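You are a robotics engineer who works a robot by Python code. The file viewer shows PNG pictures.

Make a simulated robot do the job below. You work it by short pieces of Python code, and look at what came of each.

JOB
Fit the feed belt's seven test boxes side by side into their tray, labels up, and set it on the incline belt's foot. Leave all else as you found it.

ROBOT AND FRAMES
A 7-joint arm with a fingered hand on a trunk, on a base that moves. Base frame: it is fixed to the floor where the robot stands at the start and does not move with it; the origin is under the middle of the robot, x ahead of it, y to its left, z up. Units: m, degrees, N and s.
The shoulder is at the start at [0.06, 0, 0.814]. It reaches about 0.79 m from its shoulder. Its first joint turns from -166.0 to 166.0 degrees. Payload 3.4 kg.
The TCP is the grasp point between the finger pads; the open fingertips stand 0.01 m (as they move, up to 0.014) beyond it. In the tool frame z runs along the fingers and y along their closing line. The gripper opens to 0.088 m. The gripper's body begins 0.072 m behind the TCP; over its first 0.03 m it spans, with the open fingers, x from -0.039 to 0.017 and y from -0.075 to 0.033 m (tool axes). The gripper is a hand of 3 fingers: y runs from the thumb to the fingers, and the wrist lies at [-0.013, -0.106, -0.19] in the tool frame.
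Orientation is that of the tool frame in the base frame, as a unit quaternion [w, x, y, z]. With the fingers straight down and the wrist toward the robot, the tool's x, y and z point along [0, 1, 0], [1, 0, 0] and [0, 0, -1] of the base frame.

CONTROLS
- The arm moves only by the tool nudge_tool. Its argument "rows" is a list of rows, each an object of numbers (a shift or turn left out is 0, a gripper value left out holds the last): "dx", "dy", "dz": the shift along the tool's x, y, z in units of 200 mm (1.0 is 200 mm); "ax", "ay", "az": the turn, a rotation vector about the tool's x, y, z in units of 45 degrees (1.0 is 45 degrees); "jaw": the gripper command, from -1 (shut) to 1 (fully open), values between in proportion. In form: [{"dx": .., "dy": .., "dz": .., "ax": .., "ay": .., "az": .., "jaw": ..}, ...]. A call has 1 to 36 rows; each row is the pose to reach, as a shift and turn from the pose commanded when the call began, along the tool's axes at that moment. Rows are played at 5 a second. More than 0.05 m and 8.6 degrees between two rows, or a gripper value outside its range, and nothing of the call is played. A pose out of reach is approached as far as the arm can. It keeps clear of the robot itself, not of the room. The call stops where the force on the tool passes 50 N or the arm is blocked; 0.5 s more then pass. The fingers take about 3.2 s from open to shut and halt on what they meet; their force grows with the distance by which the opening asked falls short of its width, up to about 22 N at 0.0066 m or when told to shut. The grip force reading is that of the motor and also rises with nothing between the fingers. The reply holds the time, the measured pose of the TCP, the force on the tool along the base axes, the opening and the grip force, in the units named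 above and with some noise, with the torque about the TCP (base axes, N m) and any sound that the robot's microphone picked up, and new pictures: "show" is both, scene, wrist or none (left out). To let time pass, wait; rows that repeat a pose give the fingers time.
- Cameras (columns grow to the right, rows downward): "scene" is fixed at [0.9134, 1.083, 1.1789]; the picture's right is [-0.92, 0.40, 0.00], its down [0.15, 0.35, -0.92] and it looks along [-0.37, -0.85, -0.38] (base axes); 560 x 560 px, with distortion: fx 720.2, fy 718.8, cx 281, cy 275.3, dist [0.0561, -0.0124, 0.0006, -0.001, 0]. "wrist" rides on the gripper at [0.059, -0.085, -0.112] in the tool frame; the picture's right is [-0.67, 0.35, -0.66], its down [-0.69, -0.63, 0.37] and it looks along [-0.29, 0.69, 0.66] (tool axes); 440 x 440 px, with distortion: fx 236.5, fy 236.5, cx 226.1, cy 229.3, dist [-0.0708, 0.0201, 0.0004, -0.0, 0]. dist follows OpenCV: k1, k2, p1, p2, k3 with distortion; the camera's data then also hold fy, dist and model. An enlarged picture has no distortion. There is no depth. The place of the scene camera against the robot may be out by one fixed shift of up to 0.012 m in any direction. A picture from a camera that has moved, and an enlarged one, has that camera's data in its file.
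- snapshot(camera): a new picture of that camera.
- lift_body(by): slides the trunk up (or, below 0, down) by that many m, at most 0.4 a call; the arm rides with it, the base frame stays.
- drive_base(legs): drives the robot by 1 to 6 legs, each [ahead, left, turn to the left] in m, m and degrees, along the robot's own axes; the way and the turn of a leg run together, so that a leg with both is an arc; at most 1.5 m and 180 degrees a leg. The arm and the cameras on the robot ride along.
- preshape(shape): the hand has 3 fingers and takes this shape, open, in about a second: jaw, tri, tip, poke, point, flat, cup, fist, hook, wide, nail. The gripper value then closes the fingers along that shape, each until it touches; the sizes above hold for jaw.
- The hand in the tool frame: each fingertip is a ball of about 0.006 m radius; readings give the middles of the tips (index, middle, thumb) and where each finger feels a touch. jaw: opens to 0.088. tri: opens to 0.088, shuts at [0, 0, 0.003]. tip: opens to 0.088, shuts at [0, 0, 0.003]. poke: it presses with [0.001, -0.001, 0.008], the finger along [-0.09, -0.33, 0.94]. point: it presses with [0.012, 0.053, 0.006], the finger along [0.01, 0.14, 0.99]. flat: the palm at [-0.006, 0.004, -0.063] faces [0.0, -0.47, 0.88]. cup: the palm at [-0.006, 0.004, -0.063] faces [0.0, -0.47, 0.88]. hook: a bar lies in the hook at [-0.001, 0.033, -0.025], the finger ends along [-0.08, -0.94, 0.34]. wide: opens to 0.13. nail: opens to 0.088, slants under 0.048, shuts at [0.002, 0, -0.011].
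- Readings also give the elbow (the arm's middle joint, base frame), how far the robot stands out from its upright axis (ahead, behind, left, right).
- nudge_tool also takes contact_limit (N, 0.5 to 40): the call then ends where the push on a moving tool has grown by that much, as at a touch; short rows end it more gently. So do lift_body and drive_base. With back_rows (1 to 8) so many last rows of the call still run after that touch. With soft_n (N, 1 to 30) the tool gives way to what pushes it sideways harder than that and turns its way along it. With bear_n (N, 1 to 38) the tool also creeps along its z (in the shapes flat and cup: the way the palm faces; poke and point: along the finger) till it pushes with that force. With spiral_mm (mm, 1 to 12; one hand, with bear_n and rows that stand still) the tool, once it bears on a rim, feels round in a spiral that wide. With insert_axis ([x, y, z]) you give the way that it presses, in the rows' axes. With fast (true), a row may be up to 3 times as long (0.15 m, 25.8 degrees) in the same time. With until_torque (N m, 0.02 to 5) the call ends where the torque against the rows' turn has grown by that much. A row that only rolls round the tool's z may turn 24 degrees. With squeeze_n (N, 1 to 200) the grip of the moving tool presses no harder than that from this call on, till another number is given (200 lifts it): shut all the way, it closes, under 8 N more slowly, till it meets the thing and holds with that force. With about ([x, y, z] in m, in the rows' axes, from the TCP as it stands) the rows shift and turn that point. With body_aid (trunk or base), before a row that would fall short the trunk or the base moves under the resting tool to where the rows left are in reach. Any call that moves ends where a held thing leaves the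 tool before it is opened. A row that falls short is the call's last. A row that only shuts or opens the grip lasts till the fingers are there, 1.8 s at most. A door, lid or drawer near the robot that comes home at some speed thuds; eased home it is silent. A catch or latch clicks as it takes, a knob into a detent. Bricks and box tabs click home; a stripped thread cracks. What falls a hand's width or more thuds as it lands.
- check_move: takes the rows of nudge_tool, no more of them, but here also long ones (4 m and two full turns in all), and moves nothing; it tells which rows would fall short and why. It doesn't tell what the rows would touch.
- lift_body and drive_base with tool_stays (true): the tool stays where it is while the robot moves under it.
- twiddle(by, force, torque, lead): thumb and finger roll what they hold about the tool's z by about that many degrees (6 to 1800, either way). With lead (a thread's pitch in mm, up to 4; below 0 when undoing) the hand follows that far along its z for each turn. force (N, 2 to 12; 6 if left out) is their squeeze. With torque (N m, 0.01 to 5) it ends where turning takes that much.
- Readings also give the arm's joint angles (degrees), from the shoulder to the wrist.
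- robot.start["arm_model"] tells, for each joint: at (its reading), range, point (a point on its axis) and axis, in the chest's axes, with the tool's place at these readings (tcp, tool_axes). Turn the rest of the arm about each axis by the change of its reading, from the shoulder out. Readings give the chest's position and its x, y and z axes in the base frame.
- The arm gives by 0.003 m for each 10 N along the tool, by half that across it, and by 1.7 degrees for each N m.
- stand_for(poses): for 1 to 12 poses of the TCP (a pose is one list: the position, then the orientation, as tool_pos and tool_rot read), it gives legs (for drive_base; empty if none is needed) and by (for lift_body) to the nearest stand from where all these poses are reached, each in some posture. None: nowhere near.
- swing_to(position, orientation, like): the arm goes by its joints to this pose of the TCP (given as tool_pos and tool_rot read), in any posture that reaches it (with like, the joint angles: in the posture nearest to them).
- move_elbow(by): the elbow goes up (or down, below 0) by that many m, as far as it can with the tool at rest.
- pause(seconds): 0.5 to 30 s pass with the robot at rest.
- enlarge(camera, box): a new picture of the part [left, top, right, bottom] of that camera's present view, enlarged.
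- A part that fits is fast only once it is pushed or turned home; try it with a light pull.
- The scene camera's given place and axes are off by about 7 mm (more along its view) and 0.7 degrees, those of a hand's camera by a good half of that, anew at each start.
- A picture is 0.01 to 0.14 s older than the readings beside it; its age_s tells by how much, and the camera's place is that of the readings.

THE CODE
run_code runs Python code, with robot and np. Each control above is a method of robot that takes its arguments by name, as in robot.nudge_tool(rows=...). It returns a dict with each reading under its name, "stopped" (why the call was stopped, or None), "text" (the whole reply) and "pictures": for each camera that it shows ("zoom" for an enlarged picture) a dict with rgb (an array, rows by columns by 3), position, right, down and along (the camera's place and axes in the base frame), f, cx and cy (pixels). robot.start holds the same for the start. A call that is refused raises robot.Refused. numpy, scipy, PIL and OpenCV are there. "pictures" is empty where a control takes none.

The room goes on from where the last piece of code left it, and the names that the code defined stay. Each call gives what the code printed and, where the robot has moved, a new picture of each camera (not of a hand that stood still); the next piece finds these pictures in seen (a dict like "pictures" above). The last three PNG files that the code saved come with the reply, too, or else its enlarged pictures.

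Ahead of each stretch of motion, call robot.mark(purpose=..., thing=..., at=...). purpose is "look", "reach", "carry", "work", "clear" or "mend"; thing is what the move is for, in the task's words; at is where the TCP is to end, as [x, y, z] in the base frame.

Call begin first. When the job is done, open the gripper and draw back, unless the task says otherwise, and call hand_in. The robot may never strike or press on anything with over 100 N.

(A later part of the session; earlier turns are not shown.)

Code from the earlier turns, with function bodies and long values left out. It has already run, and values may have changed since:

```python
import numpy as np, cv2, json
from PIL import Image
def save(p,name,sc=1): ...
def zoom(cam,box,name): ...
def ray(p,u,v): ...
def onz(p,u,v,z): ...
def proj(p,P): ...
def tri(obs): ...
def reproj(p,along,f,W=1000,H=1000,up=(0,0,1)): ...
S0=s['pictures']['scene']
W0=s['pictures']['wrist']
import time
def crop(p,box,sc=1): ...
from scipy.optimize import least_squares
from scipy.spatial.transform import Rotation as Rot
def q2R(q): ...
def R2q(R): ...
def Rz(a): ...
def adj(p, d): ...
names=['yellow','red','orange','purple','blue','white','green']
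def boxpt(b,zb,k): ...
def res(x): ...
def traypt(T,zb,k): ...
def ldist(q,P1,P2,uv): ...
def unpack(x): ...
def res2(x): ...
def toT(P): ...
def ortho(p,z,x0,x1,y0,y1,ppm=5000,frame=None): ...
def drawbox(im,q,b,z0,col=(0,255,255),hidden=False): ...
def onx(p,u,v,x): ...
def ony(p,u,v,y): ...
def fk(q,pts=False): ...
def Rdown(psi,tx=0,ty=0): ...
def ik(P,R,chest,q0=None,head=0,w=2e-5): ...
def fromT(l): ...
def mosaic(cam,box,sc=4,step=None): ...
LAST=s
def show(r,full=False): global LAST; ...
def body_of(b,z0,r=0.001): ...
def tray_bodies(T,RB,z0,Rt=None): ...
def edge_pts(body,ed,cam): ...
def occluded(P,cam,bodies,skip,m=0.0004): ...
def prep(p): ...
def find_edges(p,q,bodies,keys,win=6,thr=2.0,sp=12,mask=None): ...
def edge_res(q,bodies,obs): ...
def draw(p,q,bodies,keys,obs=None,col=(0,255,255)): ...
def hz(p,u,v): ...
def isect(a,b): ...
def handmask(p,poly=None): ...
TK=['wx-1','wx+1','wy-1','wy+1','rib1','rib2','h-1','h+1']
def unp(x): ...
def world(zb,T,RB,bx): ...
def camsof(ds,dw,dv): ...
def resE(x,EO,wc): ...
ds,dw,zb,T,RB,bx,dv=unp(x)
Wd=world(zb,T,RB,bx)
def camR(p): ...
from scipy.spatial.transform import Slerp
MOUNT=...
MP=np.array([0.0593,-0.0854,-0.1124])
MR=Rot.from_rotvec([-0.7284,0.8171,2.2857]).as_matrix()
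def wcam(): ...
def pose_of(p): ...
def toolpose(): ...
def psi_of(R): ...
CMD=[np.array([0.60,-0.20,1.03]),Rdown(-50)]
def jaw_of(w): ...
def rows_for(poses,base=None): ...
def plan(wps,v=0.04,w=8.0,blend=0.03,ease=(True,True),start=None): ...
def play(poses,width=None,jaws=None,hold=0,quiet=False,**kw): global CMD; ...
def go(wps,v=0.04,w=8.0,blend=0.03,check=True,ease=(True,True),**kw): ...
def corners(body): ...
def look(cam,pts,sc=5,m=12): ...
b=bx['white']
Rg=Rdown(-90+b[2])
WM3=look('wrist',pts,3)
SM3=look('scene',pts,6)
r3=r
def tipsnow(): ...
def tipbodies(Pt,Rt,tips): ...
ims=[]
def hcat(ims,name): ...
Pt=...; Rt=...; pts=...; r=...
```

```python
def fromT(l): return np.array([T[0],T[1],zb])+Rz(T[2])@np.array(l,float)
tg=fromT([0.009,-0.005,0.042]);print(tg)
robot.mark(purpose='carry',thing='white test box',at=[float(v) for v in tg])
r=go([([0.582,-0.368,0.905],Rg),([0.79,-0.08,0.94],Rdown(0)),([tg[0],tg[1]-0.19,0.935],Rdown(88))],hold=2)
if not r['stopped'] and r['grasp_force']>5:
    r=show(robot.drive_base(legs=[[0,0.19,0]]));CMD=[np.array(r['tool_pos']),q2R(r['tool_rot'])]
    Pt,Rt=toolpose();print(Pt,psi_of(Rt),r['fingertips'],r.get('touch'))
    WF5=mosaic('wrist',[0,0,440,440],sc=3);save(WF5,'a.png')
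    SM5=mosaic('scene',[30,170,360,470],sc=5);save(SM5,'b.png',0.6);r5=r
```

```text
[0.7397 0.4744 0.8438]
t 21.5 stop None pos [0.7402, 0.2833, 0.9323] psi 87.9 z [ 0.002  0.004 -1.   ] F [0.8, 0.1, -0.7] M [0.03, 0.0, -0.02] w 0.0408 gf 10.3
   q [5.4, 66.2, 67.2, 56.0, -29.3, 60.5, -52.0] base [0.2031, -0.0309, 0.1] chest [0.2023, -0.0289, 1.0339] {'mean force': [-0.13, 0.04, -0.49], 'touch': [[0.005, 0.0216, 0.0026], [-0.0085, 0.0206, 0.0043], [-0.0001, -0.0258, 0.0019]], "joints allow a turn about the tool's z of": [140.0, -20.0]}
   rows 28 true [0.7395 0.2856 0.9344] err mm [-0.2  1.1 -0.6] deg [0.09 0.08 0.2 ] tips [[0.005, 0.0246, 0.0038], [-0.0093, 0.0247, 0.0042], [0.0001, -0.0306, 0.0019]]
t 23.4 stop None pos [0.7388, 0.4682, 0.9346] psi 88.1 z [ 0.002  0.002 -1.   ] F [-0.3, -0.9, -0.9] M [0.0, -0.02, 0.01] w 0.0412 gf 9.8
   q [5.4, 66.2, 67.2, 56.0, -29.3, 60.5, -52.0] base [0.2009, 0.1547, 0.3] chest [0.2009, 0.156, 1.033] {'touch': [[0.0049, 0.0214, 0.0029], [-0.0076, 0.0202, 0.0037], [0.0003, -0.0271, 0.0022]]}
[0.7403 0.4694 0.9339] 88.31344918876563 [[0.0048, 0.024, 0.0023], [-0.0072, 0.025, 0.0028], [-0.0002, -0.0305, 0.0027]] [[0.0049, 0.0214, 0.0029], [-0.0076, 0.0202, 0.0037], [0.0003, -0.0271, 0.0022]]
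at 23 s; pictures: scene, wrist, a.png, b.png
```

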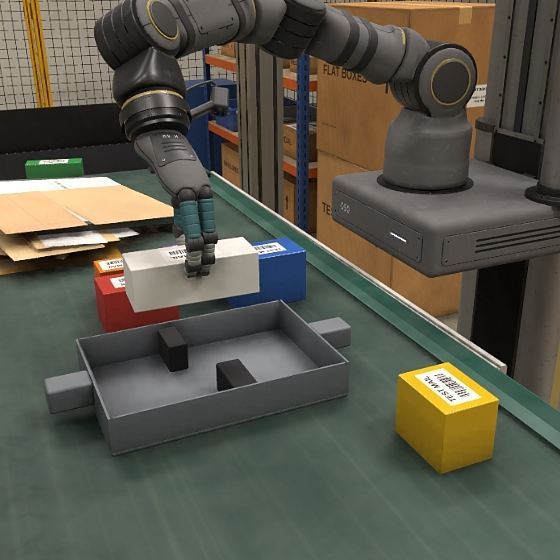

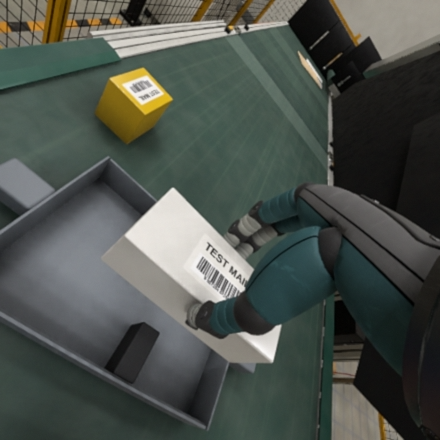

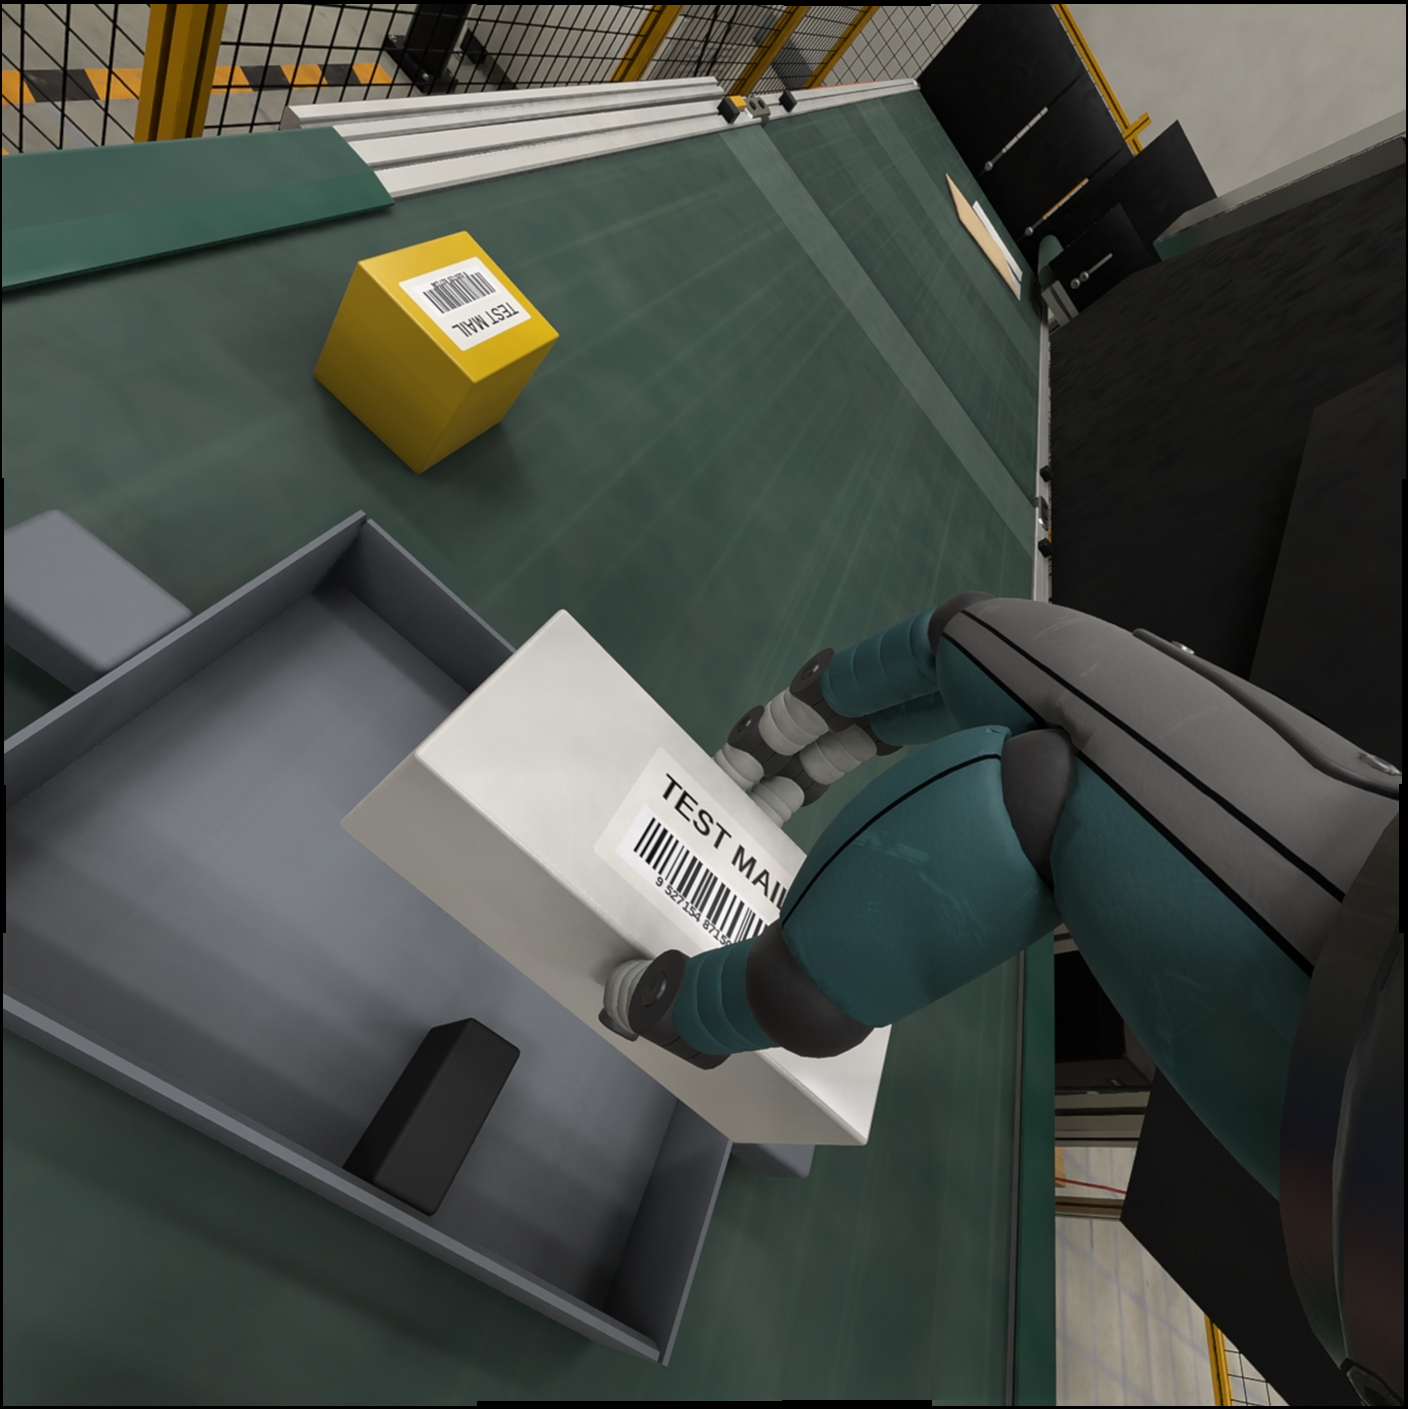

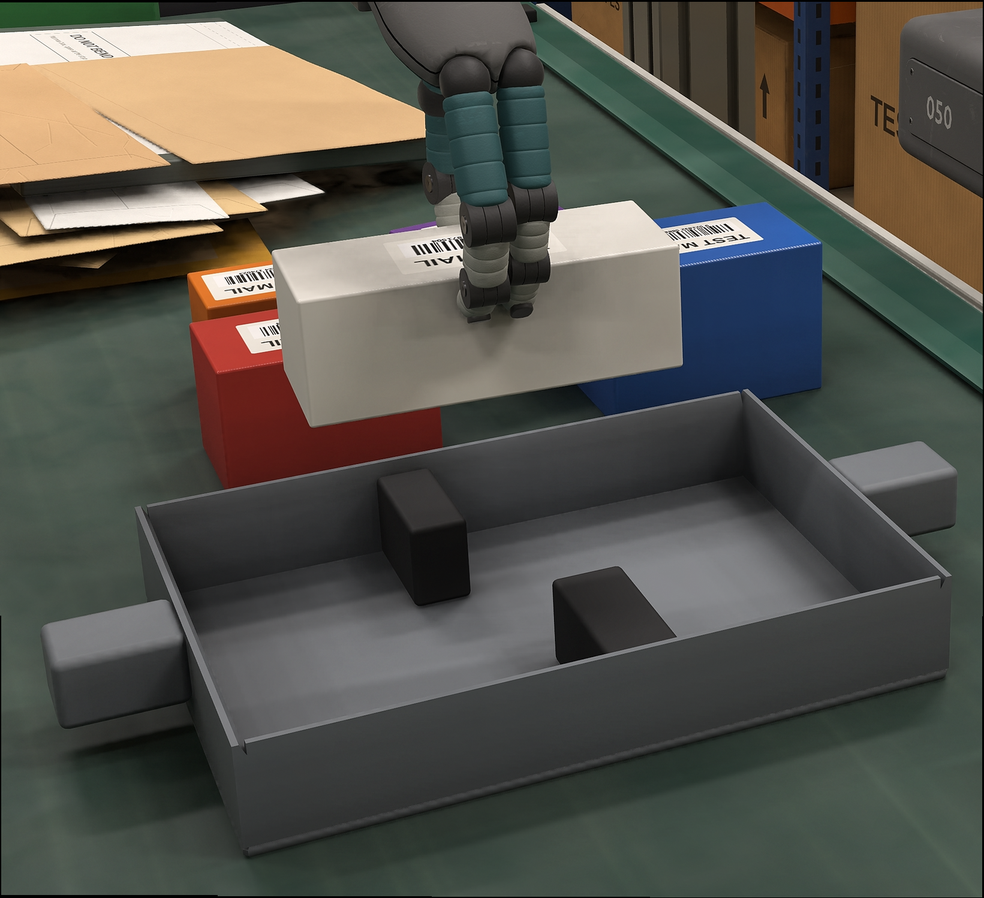

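```python
DIM={n:bx[n][3:].copy() for n in names}
BX={n:bx[n].copy() for n in names}; Z0={n:zb for n in names}; INTRAY=[]
def capmask(p,q,Pt,Rt,tips,grow=1.0):
    m=np.zeros(p['rgb'].shape[:2],np.uint8);ti,tm,tt=[np.array(t) for t in tips]
    ch=[([ti,[0.011,ti[1]*0.85+0.010,-0.012],[0.014,ti[1]*0.5+0.026,-0.036],[0.010,0.02,-0.075]],0.0105),([tm,[-0.014,tm[1]*0.85+0.010,-0.012],[-0.017,tm[1]*0.5+0.026,-0.036],[-0.014,0.02,-0.075]],0.0105),
        ([tt,[0.002,tt[1]*0.8-0.009,-0.016],[0.002,tt[1]*0.4-0.028,-0.045]],0.012),([[0.002,tt[1]*0.4-0.028,-0.05],[0,-0.04,-0.09]],0.017),([[0,0.015,-0.08],[-0.01,-0.06,-0.13],[-0.013,-0.106,-0.19]],0.028)]
    for pts,rad in ch:
        pts=np.array(pts,float)
        for a,b in zip(pts[:-1],pts[1:]):
            for t in np.linspace(0,1,12):
                X=Pt+Rt@(a+t*(b-a));d=(X-q['position'])@q['along']
                if d>0.03:
                    u_,v_=proj(q,X);cv2.circle(m,(int(u_),int(v_)),int(grow*rad*q['f']/d),1,-1)
    return m
HELD=None
def track(Sp,Wp,held=None,free=None,wins=(14,8,4,3),fitdim=False,pic='a.png',tips=None,also=()):
    global HELD
    free=list(INTRAY) if free is None else free
    Pt,Rt=pose_of(Wp); tips=tips or LAST['fingertips']
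    def build(x):
        dv=x[:6];T2=T.copy();T2[:3]+=x[6:9]*[1,1,500];W=tray_bodies(T2,RB,zb)
        bb={n:BX[n].copy() for n in names}
        for i,n in enumerate(free): bb[n][:3]+=x[18+3*i:21+3*i]*[1,1,1000]
        for n in names: W[n]=body_of(bb[n],Z0[n])
        if held:
            c,R=HELD; W[held]=(Pt+Rt@c+x[9:12],Rot.from_rotvec(x[12:15]*20).as_matrix()@Rt@R,(DIM[held]+x[15:18])/2,0.001)
        return W,[adj(Sp,ds),adj(Wp,dw+dv)],T2,bb
    x=np.zeros(18+3*len(free));keys=TK+list(INTRAY)+[n for n in list(free)+list(also) if n not in INTRAY]+([held] if held else [])
    W,cs,_,_=build(x);masks=[capmask(p,q,Pt,Rt,tips) for p,q in zip((Sp,Wp),cs)]
    def f(x,EO):
        W,cs,_,_=build(x)
        return np.concatenate([x[:3]/0.002,x[3:6]/0.004,x[6:9]/0.002,x[9:15]/0.005,x[15:18]/(0.0005 if fitdim else 1e-5),x[18:]/0.002]+[edge_res(q,W,o)*k for q,o,k in zip(cs,EO,(1,1))])
    for win in wins:
        W,cs,_,_=build(x);EO=[find_edges(p,q,W,keys,win=win,mask=m) for p,q,m in zip((Sp,Wp),cs,masks)]
        if win>5: EO[0]=[o for o in EO[0] if o[0][:2] not in('wx','wy')]
        so=least_squares(f,x,args=(EO,),x_scale=1e-3,max_nfev=12);x=so.x
    W,cs,T2,bb=build(x);T[:]=T2
    for n in free: BX[n]=bb[n]
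    print('rms %.2f'%np.sqrt(np.mean(so.fun**2)),'n',[sum(len(o[2]) for o in e) for e in EO],'cam dv mm',(camR(Wp)@x[:3]*1000).round(1),np.degrees(camR(Wp)@x[3:6]).round(2),'tray',T[:3])
    for n in free: print('  ',n,(toT(W[n][0])[:2]*1000).round(1),'yaw %.2f'%(bb[n][2]-T[2]),bb[n][:3])
    if held:
        c,R,h,_=W[held];HELD=(Rt.T@(c-Pt),Rt.T@R)
        print('  held',held,'centre in tray mm',(toT(c)*1000).round(1),'yaw %.2f'%(np.degrees(np.arctan2(R[1,0],R[0,0]))-T[2]),'up',np.degrees(R[:2,2]).round(2),'dims',(h*2000).round(1),'in hand',(HELD[0]*1000).round(1),'bottom over floor %.1f'%((corners(W[held])[:,2].min()-zb-T[8])*1000))
        if fitdim: DIM[held]=h*2;BX[held][3:]=h*2
    if pic:
        ims=[draw(p,q,W,keys) for p,q in zip((Sp,Wp),cs)]
        hcat([cv2.resize(i,None,fx=min(1,800/max(i.shape)),fy=min(1,800/max(i.shape)),interpolation=cv2.INTER_AREA) for i in ims],pic)
    global TRK; TRK=dict(W=W,cs=cs,EO=EO,Sp=Sp,Wp=Wp,masks=masks)
    return W
def init_held(n,Pg,Rg,r):
    global HELD
    c,R,h,_=body_of(BX[n],Z0[n]);cl=Rg.T@(c-Pg);t=np.array(r['fingertips']);cl[1]=((t[0,1]+t[1,1])/2+t[2,1])/2
    HELD=(cl,Rg.T@R)
init_held('white',np.array([0.5797,-0.3714,0.839]),Rg,r5)
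t0=time.time();W=track(SM5,WF5,'white',fitdim=True,also=['yellow']);print(time.time()-t0)
```

```text
rms 0.37 n [704, 546] cam dv mm [-2.1  0.1  1.3] [-0.03  0.05 -0.03] tray [0.7307 0.4794 0.448 ]
  held white centre in tray mm [  8.3 -13.5 115.9] yaw 177.19 up [ 0.11 -0.53] dims [119.5  47.5  41.6] in hand [ 1.1 -3.5 16.1] bottom over floor 91.1
3.7500052452087402
at 23 s; pictures: a.png
```

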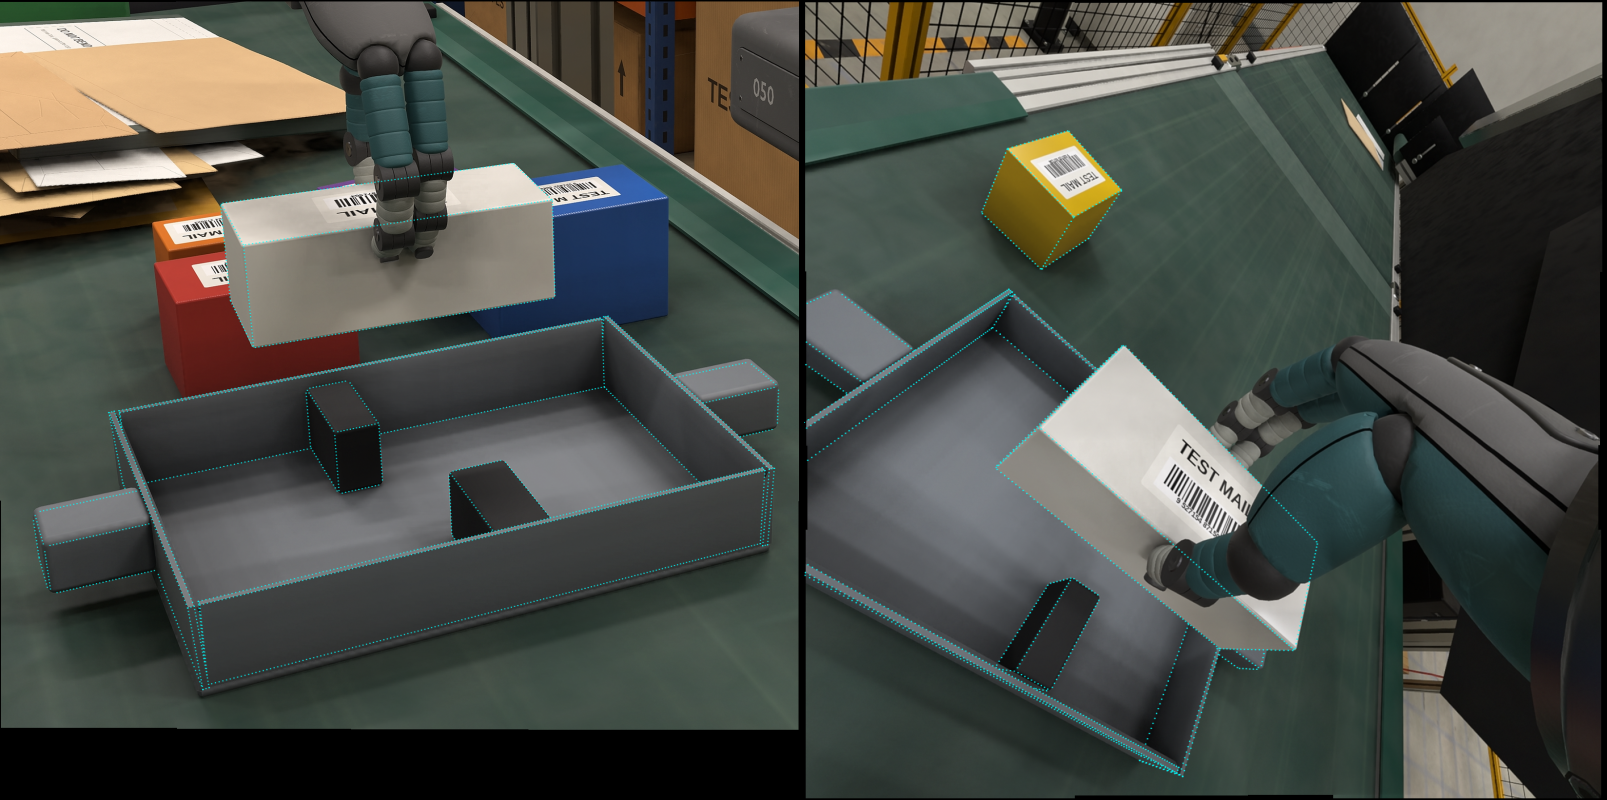

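```python
TGT={'white':(9,-5),'green':(90,22.5),'purple':(71,-52.5),'orange':(-20,-52.5),'blue':(-81,-27.5),'red':(-67,47.5),'yellow':(35,47.5)}
for n,d in {'white':(119.5,47.5,41.6),'green':(102.5,37.6,45.5),'purple':(75.5,42.6,57.5),'orange':(61.6,42.6,49.5),'blue':(92.5,55.6,65.5),'red':(83.6,52.6,53.5),'yellow':(52.6,67.6,57.5)}.items():
    DIM[n]=np.array(d)/1000;BX[n][3:]=DIM[n]
def aim(n,hmm,off=(0,0),W=None):
    # tool pose that puts the held box over its cell, bottom hmm above the tray's floor
    c,R,h,_=(W or TRK['W'])[n]
    yaw=np.degrees(np.arctan2(R[1,0],R[0,0]))-T[2]; Rw=Rz(T[2]+90*round(yaw/90)); dR=Rw@R.T
    cw=fromT([(TGT[n][0]+off[0])/1000,(TGT[n][1]+off[1])/1000,T[8]+h[2]+hmm/1000])
    return cw+dR@(CMD[0]-c),dR@CMD[1]
def measure(held=None,**kw):
    Wp=mosaic('wrist',[0,60,330,440],sc=3);Sp=mosaic('scene',[35,200,360,465],sc=5)
    return track(Sp,Wp,held,**kw)
r=go([aim('white',37)],v=0.02)
W=measure('white',wins=(10,5,3))
```

```text
t 24.8 stop None pos [0.7412, 0.4789, 0.8799] psi 90.6 z [ 0.004 -0.006 -1.   ] F [-0.1, -0.9, 0.3] M [0.01, 0.0, -0.03] w 0.0413 gf 10.4
   q [2.9, 72.0, 64.8, 54.6, -30.4, 57.3, -56.4] base [0.2009, 0.1546, 0.3] chest [0.201, 0.1559, 1.033] {'touch': [[0.0049, 0.0211, 0.0027], [-0.0081, 0.0212, 0.0025], [-0.0004, -0.0276, 0.0031]], "joints allow a turn about the tool's z of": [140.0, -10.0]}
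   rows 5 true [0.7403 0.4785 0.8806] err mm [1.  1.6 0.5] deg [ 0.06  0.12 -0.  ] tips [[0.0048, 0.024, 0.0023], [-0.0072, 0.025, 0.0028], [-0.0002, -0.0305, 0.0027]]
rms 0.32 n [567, 484] cam dv mm [-1.4  0.5  0.2] [-0.04 -0.08 -0.05] tray [0.7307 0.4794 0.4425]
  held white centre in tray mm [ 9.6 -4.1 61.7] yaw -180.41 up [-0.71 -0.37] dims [119.5  47.5  41.6] in hand [ 0.1 -3.  17.1] bottom over floor 36.4
at 25 s; pictures: scene, wrist, a.png
```

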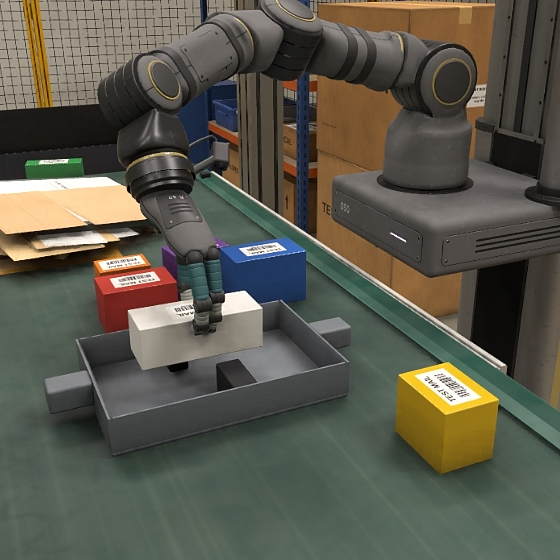

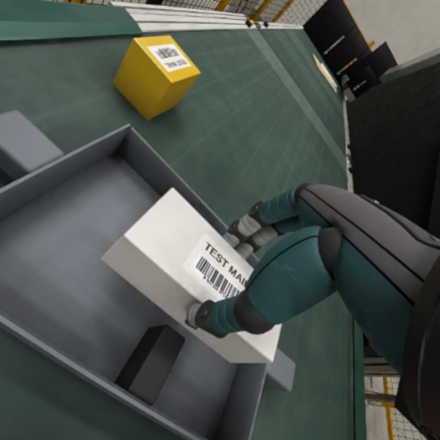

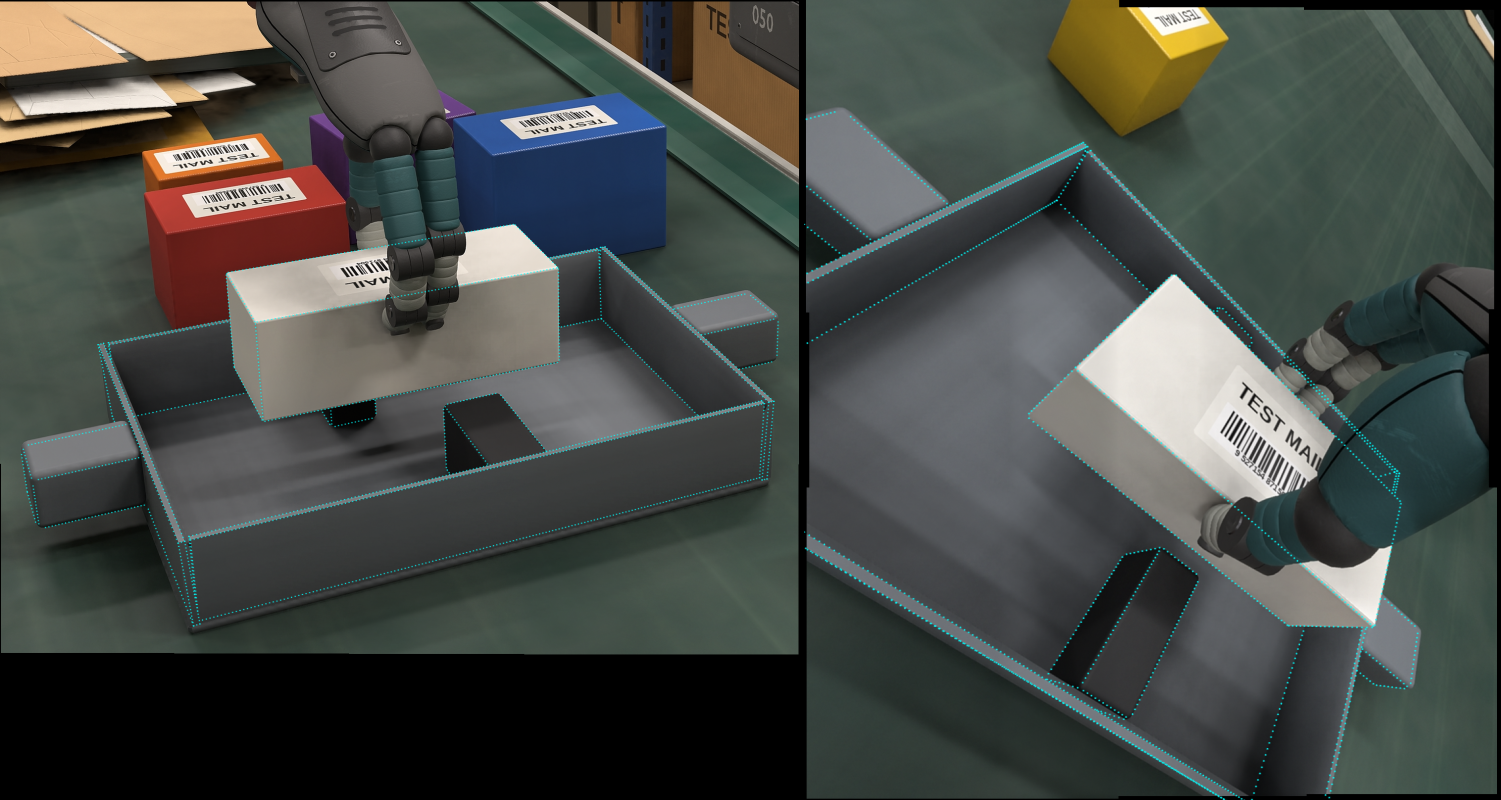

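```python
def closeup(n,name='a.png',m=40):
    ims=[]
    for p,q,o in zip((TRK['Sp'],TRK['Wp']),TRK['cs'],TRK['EO']):
        im=draw(p,q,TRK['W'],[n],[e for e in o if e[0]==n]);uv=proj(q,corners(TRK['W'][n]));l,t=np.maximum(uv.min(0)-m,0).astype(int);r_,b_=(uv.max(0)+m).astype(int);ims.append(im[t:b_,l:r_])
    hcat(ims,name)
    for q,o in zip(TRK['cs'],TRK['EO']):
        out=[]
        for k,ed,pts,nv in o:
            if k!=n: continue
            P1,P2,_=edge_pts(TRK['W'][k],ed,q['position']);a,b=proj(q,P1),proj(q,P2);t=(b-a)/np.linalg.norm(b-a);d=(pts-a)@np.array([-t[1],t[0]]);out.append('%s nv%d n%d %.1f/%.1f'%(ed,nv,len(d),np.median(d),d.std()))
        print('   ',' | '.join(out))
closeup('white')
```

```text
(0, -1, -1) nv1 n33 -0.3/1.1 | (0, -1, 1) nv2 n22 0.4/0.4 | (0, 1, 1) nv1 n20 -0.2/0.3 | (1, -1, -1) nv1 n9 -0.4/0.0 | (1, -1, 1) nv2 n9 -2.0/0.3 | (1, 1, 1) nv1 n10 0.3/0.1 | (2, -1, -1) nv2 n16 2.5/0.1 | (2, -1, 1) nv1 n15 -0.2/0.0 | (2, 1, -1) nv1 n15 0.2/0.1
    (0, -1, 1) nv1 n15 -0.1/0.1 | (0, 1, -1) nv1 n35 0.1/0.2 | (0, 1, 1) nv2 n15 -1.0/0.5 | (1, 1, 1) nv1 n16 -0.2/0.2 | (2, -1, 1) nv1 n10 0.0/0.3 | (2, 1, 1) nv1 n8 -0.3/0.1
at 25 s; pictures: a.png
```

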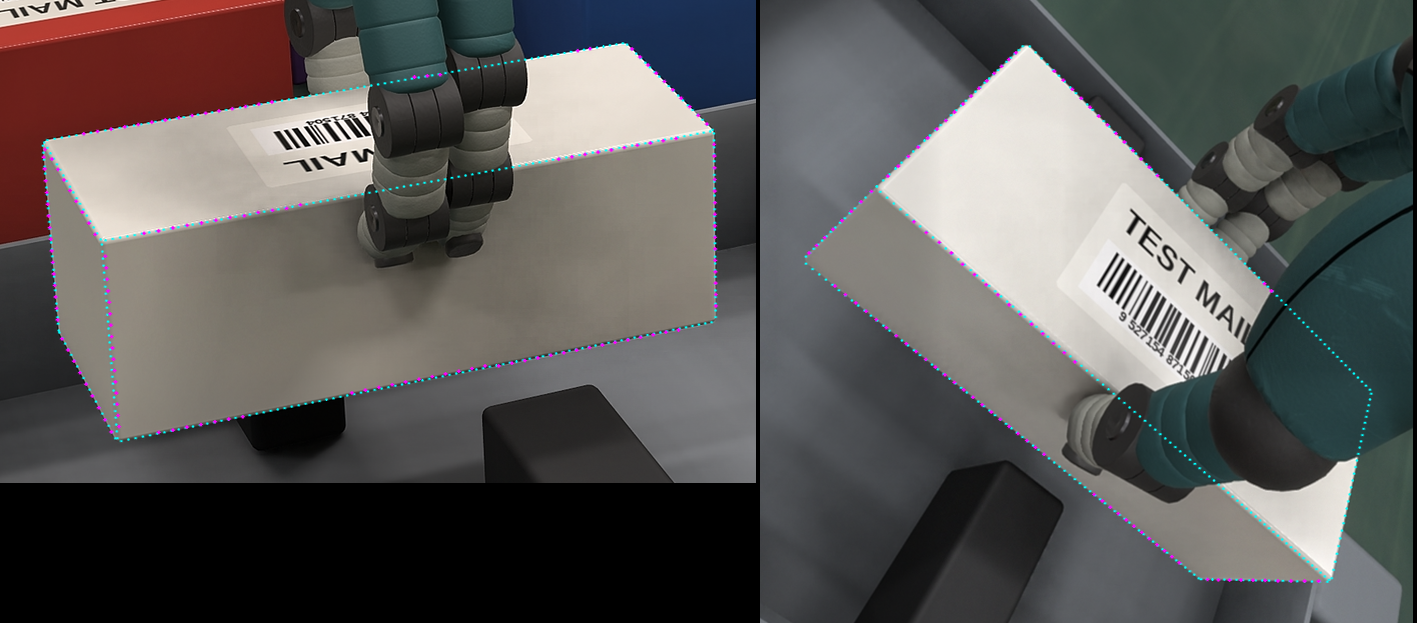

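```python
r=go([aim('white',32),aim('white',0.5)],v=0.006,blend=0.002,contact_limit=3,ease=(False,True))
W=measure('white',wins=(10,5,3))
```

```text
t 27.2 stop None pos [0.7393, 0.4761, 0.8439] psi 91.1 z [-0.006 -0.01  -1.   ] F [0.0, 1.6, 1.5] M [0.03, 0.02, -0.01] w 0.0413 gf 10.1
   q [2.5, 75.5, 63.3, 54.3, -30.6, 55.3, -58.6] base [0.2009, 0.1546, 0.3] chest [0.2009, 0.1559, 1.033] {'touch': [[0.0055, 0.0219, 0.0044], [-0.0078, 0.0208, 0.003], [-0.0006, -0.0268, 0.0033]], "joints allow a turn about the tool's z of": [140.0, -10.0]}
   rows 8 true [0.7391 0.4763 0.8438] err mm [0.2 0.3 0.5] deg [ 0.2   0.05 -0.01] tips [[0.0046, 0.0248, 0.0024], [-0.0072, 0.025, 0.0028], [-0.0002, -0.0305, 0.0027]]
rms 0.36 n [577, 453] cam dv mm [-0.9  0.4  1.6] [ 0.   -0.05  0.02] tray [0.7307 0.4794 0.4385]
  held white centre in tray mm [ 8.6 -6.1 26.3] yaw -179.97 up [-0.07 -0.2 ] dims [119.5  47.5  41.6] in hand [-0.4 -2.9 15.7] bottom over floor 1.7
at 27 s; pictures: scene, wrist, a.png
```

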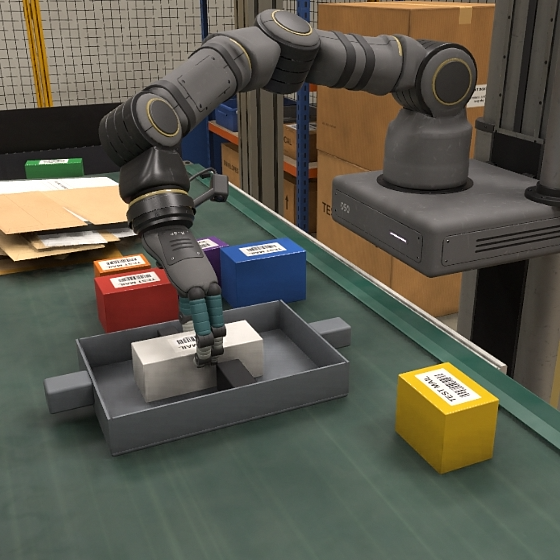

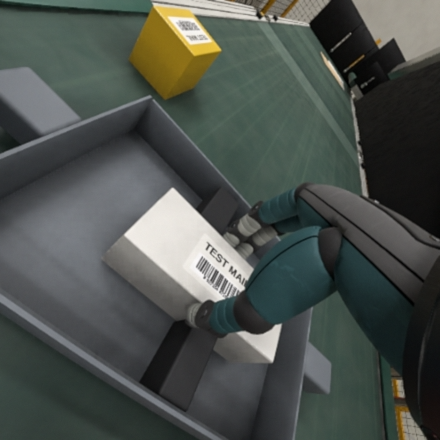

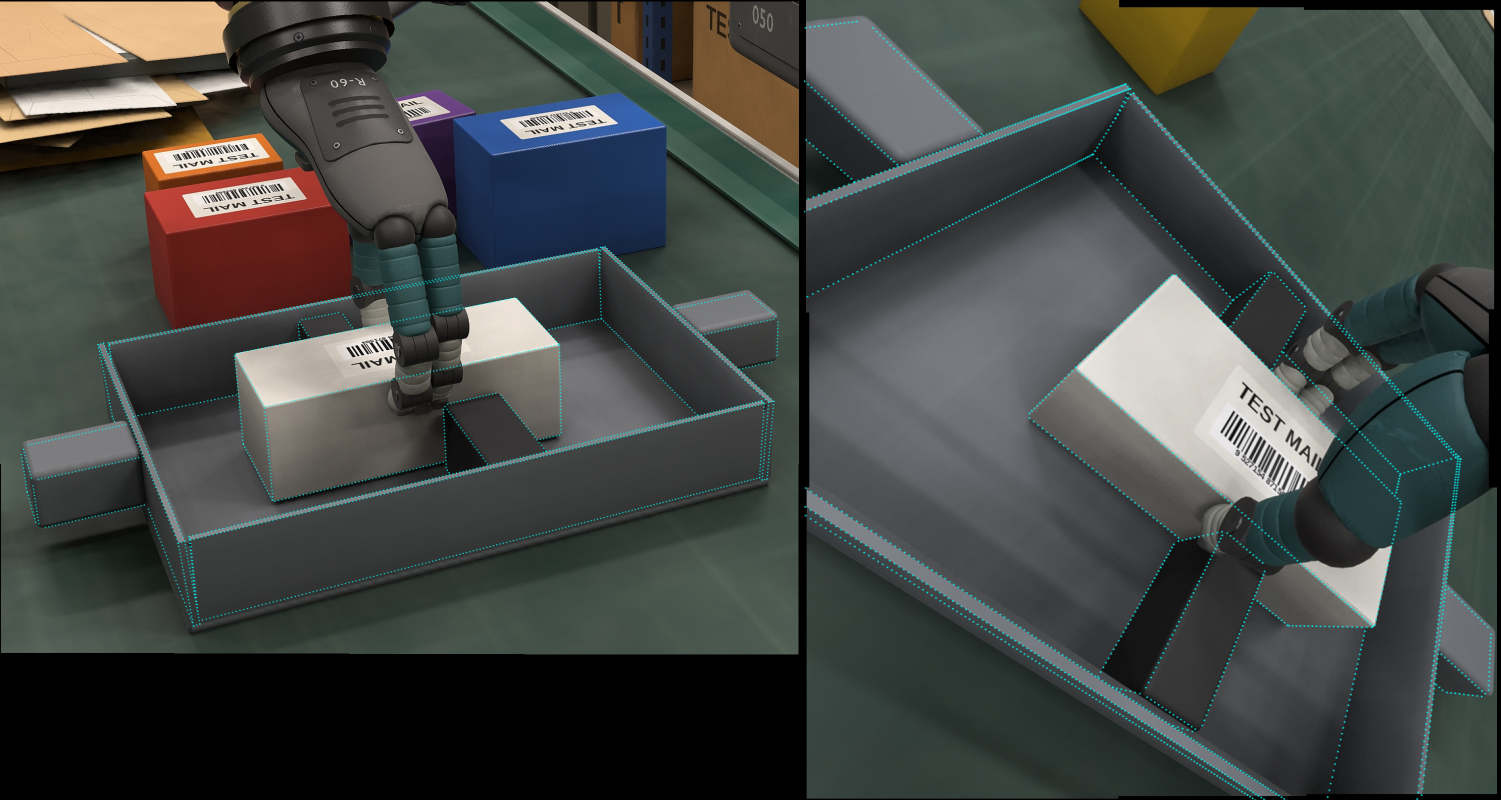

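```python
def settle_pose(n):
    c,R,h,_=TRK['W'][n];BX[n]=np.r_[c[0],c[1],np.degrees(np.arctan2(R[1,0],R[0,0])),DIM[n]];Z0[n]=zb+T[8]
    if n not in INTRAY: INTRAY.append(n)
p1=(CMD[0]+[0.0003,0.0009,-0.001],CMD[1])
robot.mark(purpose='clear',thing='white test box',at=[0.739,0.47,0.92])
r=play([p1,p1,p1],jaws=[-1,-1,jaw_of(0.060)])
settle_pose('white');print(r.get('touch'))
if r['grip_width']>0.053 and not r['stopped']:
    r=go([(CMD[0]+[0,0,0.035],CMD[1]),(CMD[0]+[0,-0.01,0.075],Rdown(88))],v=0.03,blend=0.015)
    W=measure(wins=(10,5,3))
```

```text
t 29.2 stop None pos [0.7405, 0.478, 0.8428] psi 91.1 z [-0.006 -0.008 -1.   ] F [0.6, 1.3, 3.8] M [0.2, 0.05, 0.0] w 0.0569 gf 5.0
   q [2.1, 75.9, 63.2, 53.7, -30.5, 55.3, -58.8] base [0.2009, 0.1546, 0.3] chest [0.2006, 0.1559, 1.033] {'mean force': [-0.08, -1.06, 4.02], 'touch': [[0.0075, 0.0413, 0.0093], None, None], "joints allow a turn about the tool's z of": [140.0, -10.0]}
   rows 3 true [0.7402 0.4787 0.8431] err mm [1.  1.8 0.8] deg [0.32 0.03 0.06] tips [[0.0047, 0.0382, 0.0034], [-0.0096, 0.0339, 0.0022], [-0.0001, -0.0324, 0.001]]
[[0.0075, 0.0413, 0.0093], None, None]
t 29.9 stop stopped in row 2: the held thing left the tool; the commanded pose is now the measured one pos [0.7395, 0.4783, 0.8503] psi 91.1 z [-0.006 -0.01  -1.   ] F [0.2, 0.9, -0.6] M [0.01, -0.01, 0.03] w 0.0603 gf 0.0
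   q [2.4, 74.7, 63.3, 54.4, -30.3, 55.7, -58.2] base [0.2009, 0.1546, 0.3] chest [0.2008, 0.1559, 1.033] {"joints allow a turn about the tool's z of": [140.0, -10.0], 'stopped in row 2': 'the held thing left the tool; the commanded pose is now the measured one'}
   rows 5 true [0.7385 0.4787 0.8514] err mm [ -0.7  11.7 -65.9] deg [-0.52  0.39  3.31] tips [[0.0057, 0.0366, 0.0031], [-0.0095, 0.036, 0.0036], [0.0002, -0.0386, 0.0024]]
rms 0.40 n [582, 478] cam dv mm [-1.2 -0.1  0.7] [-0.11  0.03 -0.03] tray [0.7307 0.4793 0.4408]
   white [ 8.9 -4.1] yaw -179.58 [   0.7396    0.4752 -179.1439]
at 30 s; pictures: scene, wrist, a.png
```

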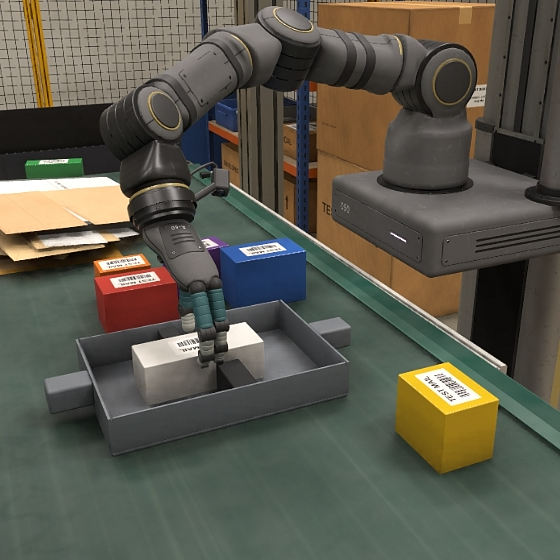

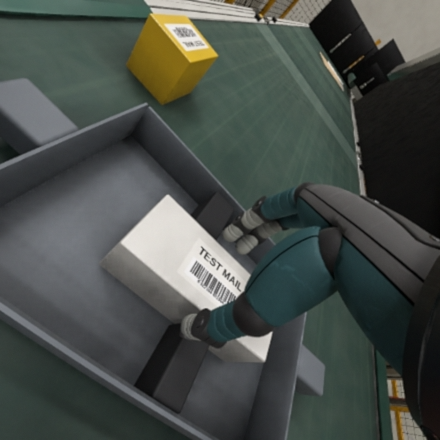

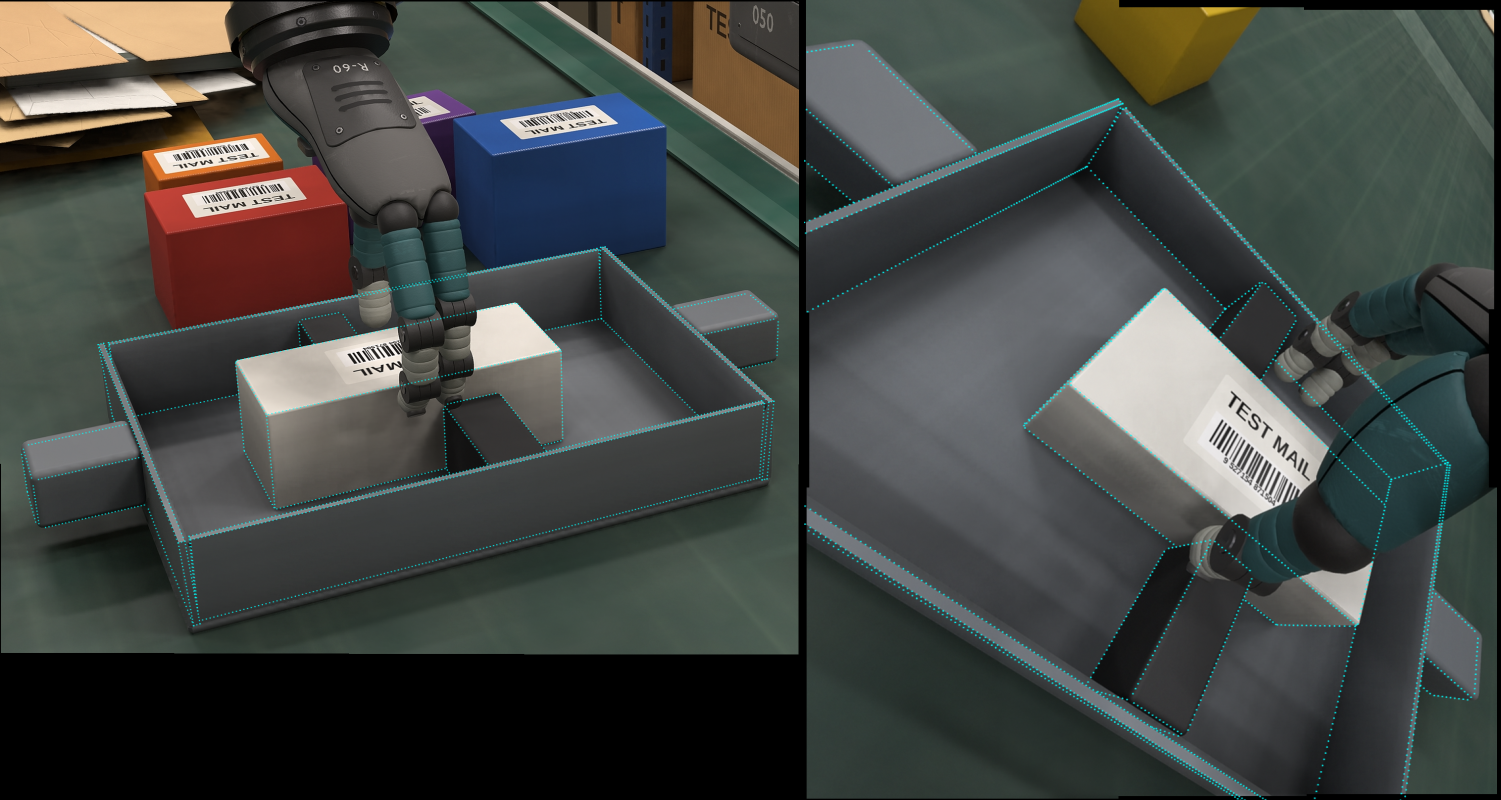

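```python
def grasp_pose(n,psi,depth=0.007,offx=0.0,offy=0.0025):
    b=BX[n];R=Rdown(psi);return np.array([b[0],b[1],Z0[n]+b[5]-depth+0.003])+R@np.array([offx,offy,0]),R
def drive(legs,**kw):
    global CMD
    r=show(robot.drive_base(legs=legs,**kw));CMD=[np.array(r['tool_pos']),q2R(r['tool_rot'])];return r
Pg,Rg=grasp_pose('green',-90+BX['green'][2],offx=0.0065);print(Pg)
robot.mark(purpose='reach',thing='green test box',at=[float(v) for v in Pg])
r=go([(CMD[0]+[0,0,0.05],CMD[1]),([0.83,0.19,0.93],Rdown(0)),([Pg[0],Pg[1]+0.215+0.003,0.895],Rg)],width=0.060)
if not r['stopped']:
    r=drive([[0,-0.215,0]])
    pts=corners(body_of(BX['green'],zb));Wp=look('wrist',pts,4,25);Sp=look('scene',pts,6)
    W=track(Sp,Wp,free=['green'],wins=(12,6,3))
```

```text
[ 0.769  -0.3637  0.8433]
Traceback (most recent call last):
  File "code26", line 9, in <module>
    r=go([(CMD[0]+[0,0,0.05],CMD[1]),([0.83,0.19,0.93],Rdown(0)),([Pg[0],Pg[1]+0.215+0.003,0.895],Rg)],width=0.060)
  File "code17", line 58, in go
    if 'every row is in reach' not in c['text']: raise RuntimeError(c['text'])
                                                 ^^^^^^^^^^^^^^^^^^^^^^^^^^^^^
RuntimeError: would fall short: row 26 (row 26: the arm is stretched; short by 0.017 m and 215.0 degrees; another posture of the arm reaches the last pose; with body_aid the robot looks for a place from which the rows are in reach)
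fingertips at the last pose, as now bent (base frame): [[0.765, -0.183, 0.892], [0.751, -0.179, 0.892], [0.776, -0.109, 0.892]]
at 30 s; pictures: scene, wrist
```

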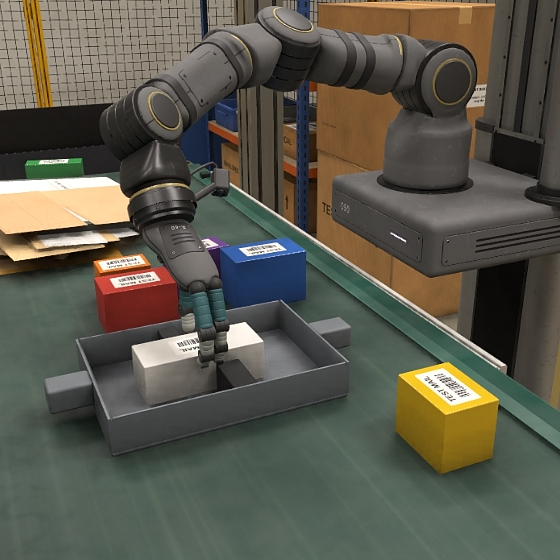

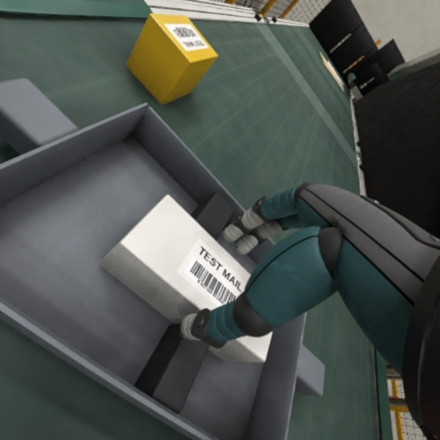

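```python
def rows_for(poses,base=None):
    P0,R0=base or CMD; rows=[];prev=np.zeros(3)
    for P,R in poses:
        d=R0.T@(P-P0)/0.2; a=np.degrees(Rot.from_matrix(R0.T@R).as_rotvec());n=np.linalg.norm(a)
        if n>90:
            alt=a*(1-360/n)
            if np.linalg.norm(alt-prev)<np.linalg.norm(a-prev): a=alt
        prev=a;a=a/45
        rows.append(dict(dx=float(d[0]),dy=float(d[1]),dz=float(d[2]),ax=float(a[0]),ay=float(a[1]),az=float(a[2])))
    return rows
r=go([(CMD[0]+[0,0,0.05],CMD[1]),([0.83,0.19,0.93],Rdown(0)),([Pg[0],Pg[1]+0.215+0.003,0.895],Rg)],width=0.060)
if not r['stopped']:
    r=drive([[0,-0.215,0]])
    pts=corners(body_of(BX['green'],zb));Wp=look('wrist',pts,4,25);Sp=look('scene',pts,6)
    W=track(Sp,Wp,free=['green'],wins=(12,6,3))
```

```text
t 36.0 stop None pos [0.7673, -0.1474, 0.8939] psi -102.7 z [-0.002  0.004 -1.   ] F [0.8, -0.1, 0.4] M [0.02, 0.0, 0.0] w 0.0597 gf 0.1
   q [15.6, 61.4, -13.2, 44.0, -26.2, 71.3, 89.0] base [0.2009, 0.1546, 0.3] chest [0.2023, 0.1547, 1.0336] {"joints allow a turn about the tool's z of": [10.0, -140.0]}
   rows 28 true [ 0.7666 -0.1472  0.8935] err mm [-2.4 -1.5 -1.5] deg [0.33 0.07 0.24] tips [[0.0057, 0.0366, 0.0031], [-0.0095, 0.036, 0.0036], [-0.0003, -0.0371, 0.0023]]
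t 37.9 stop None pos [0.7683, -0.3623, 0.8946] psi -102.5 z [-0.004  0.004 -1.   ] F [-0.2, -0.2, 0.6] M [0.0, -0.03, -0.02] w 0.0597 gf 0.1
   q [15.6, 61.3, -13.2, 44.0, -26.3, 71.3, 89.0] base [0.203, -0.0602, -0.1] chest [0.2019, -0.0595, 1.034] {}
rms 0.35 n [92, 145] cam dv mm [1.1 3.7 0.2] [-0.1   0.29 -0.1 ] tray [0.7307 0.4793 0.4408]
   green [  26.2 -838.2] yaw -12.99 [  0.7633  -0.3586 -12.55  ]
at 38 s; pictures: scene, wrist, a.png
```

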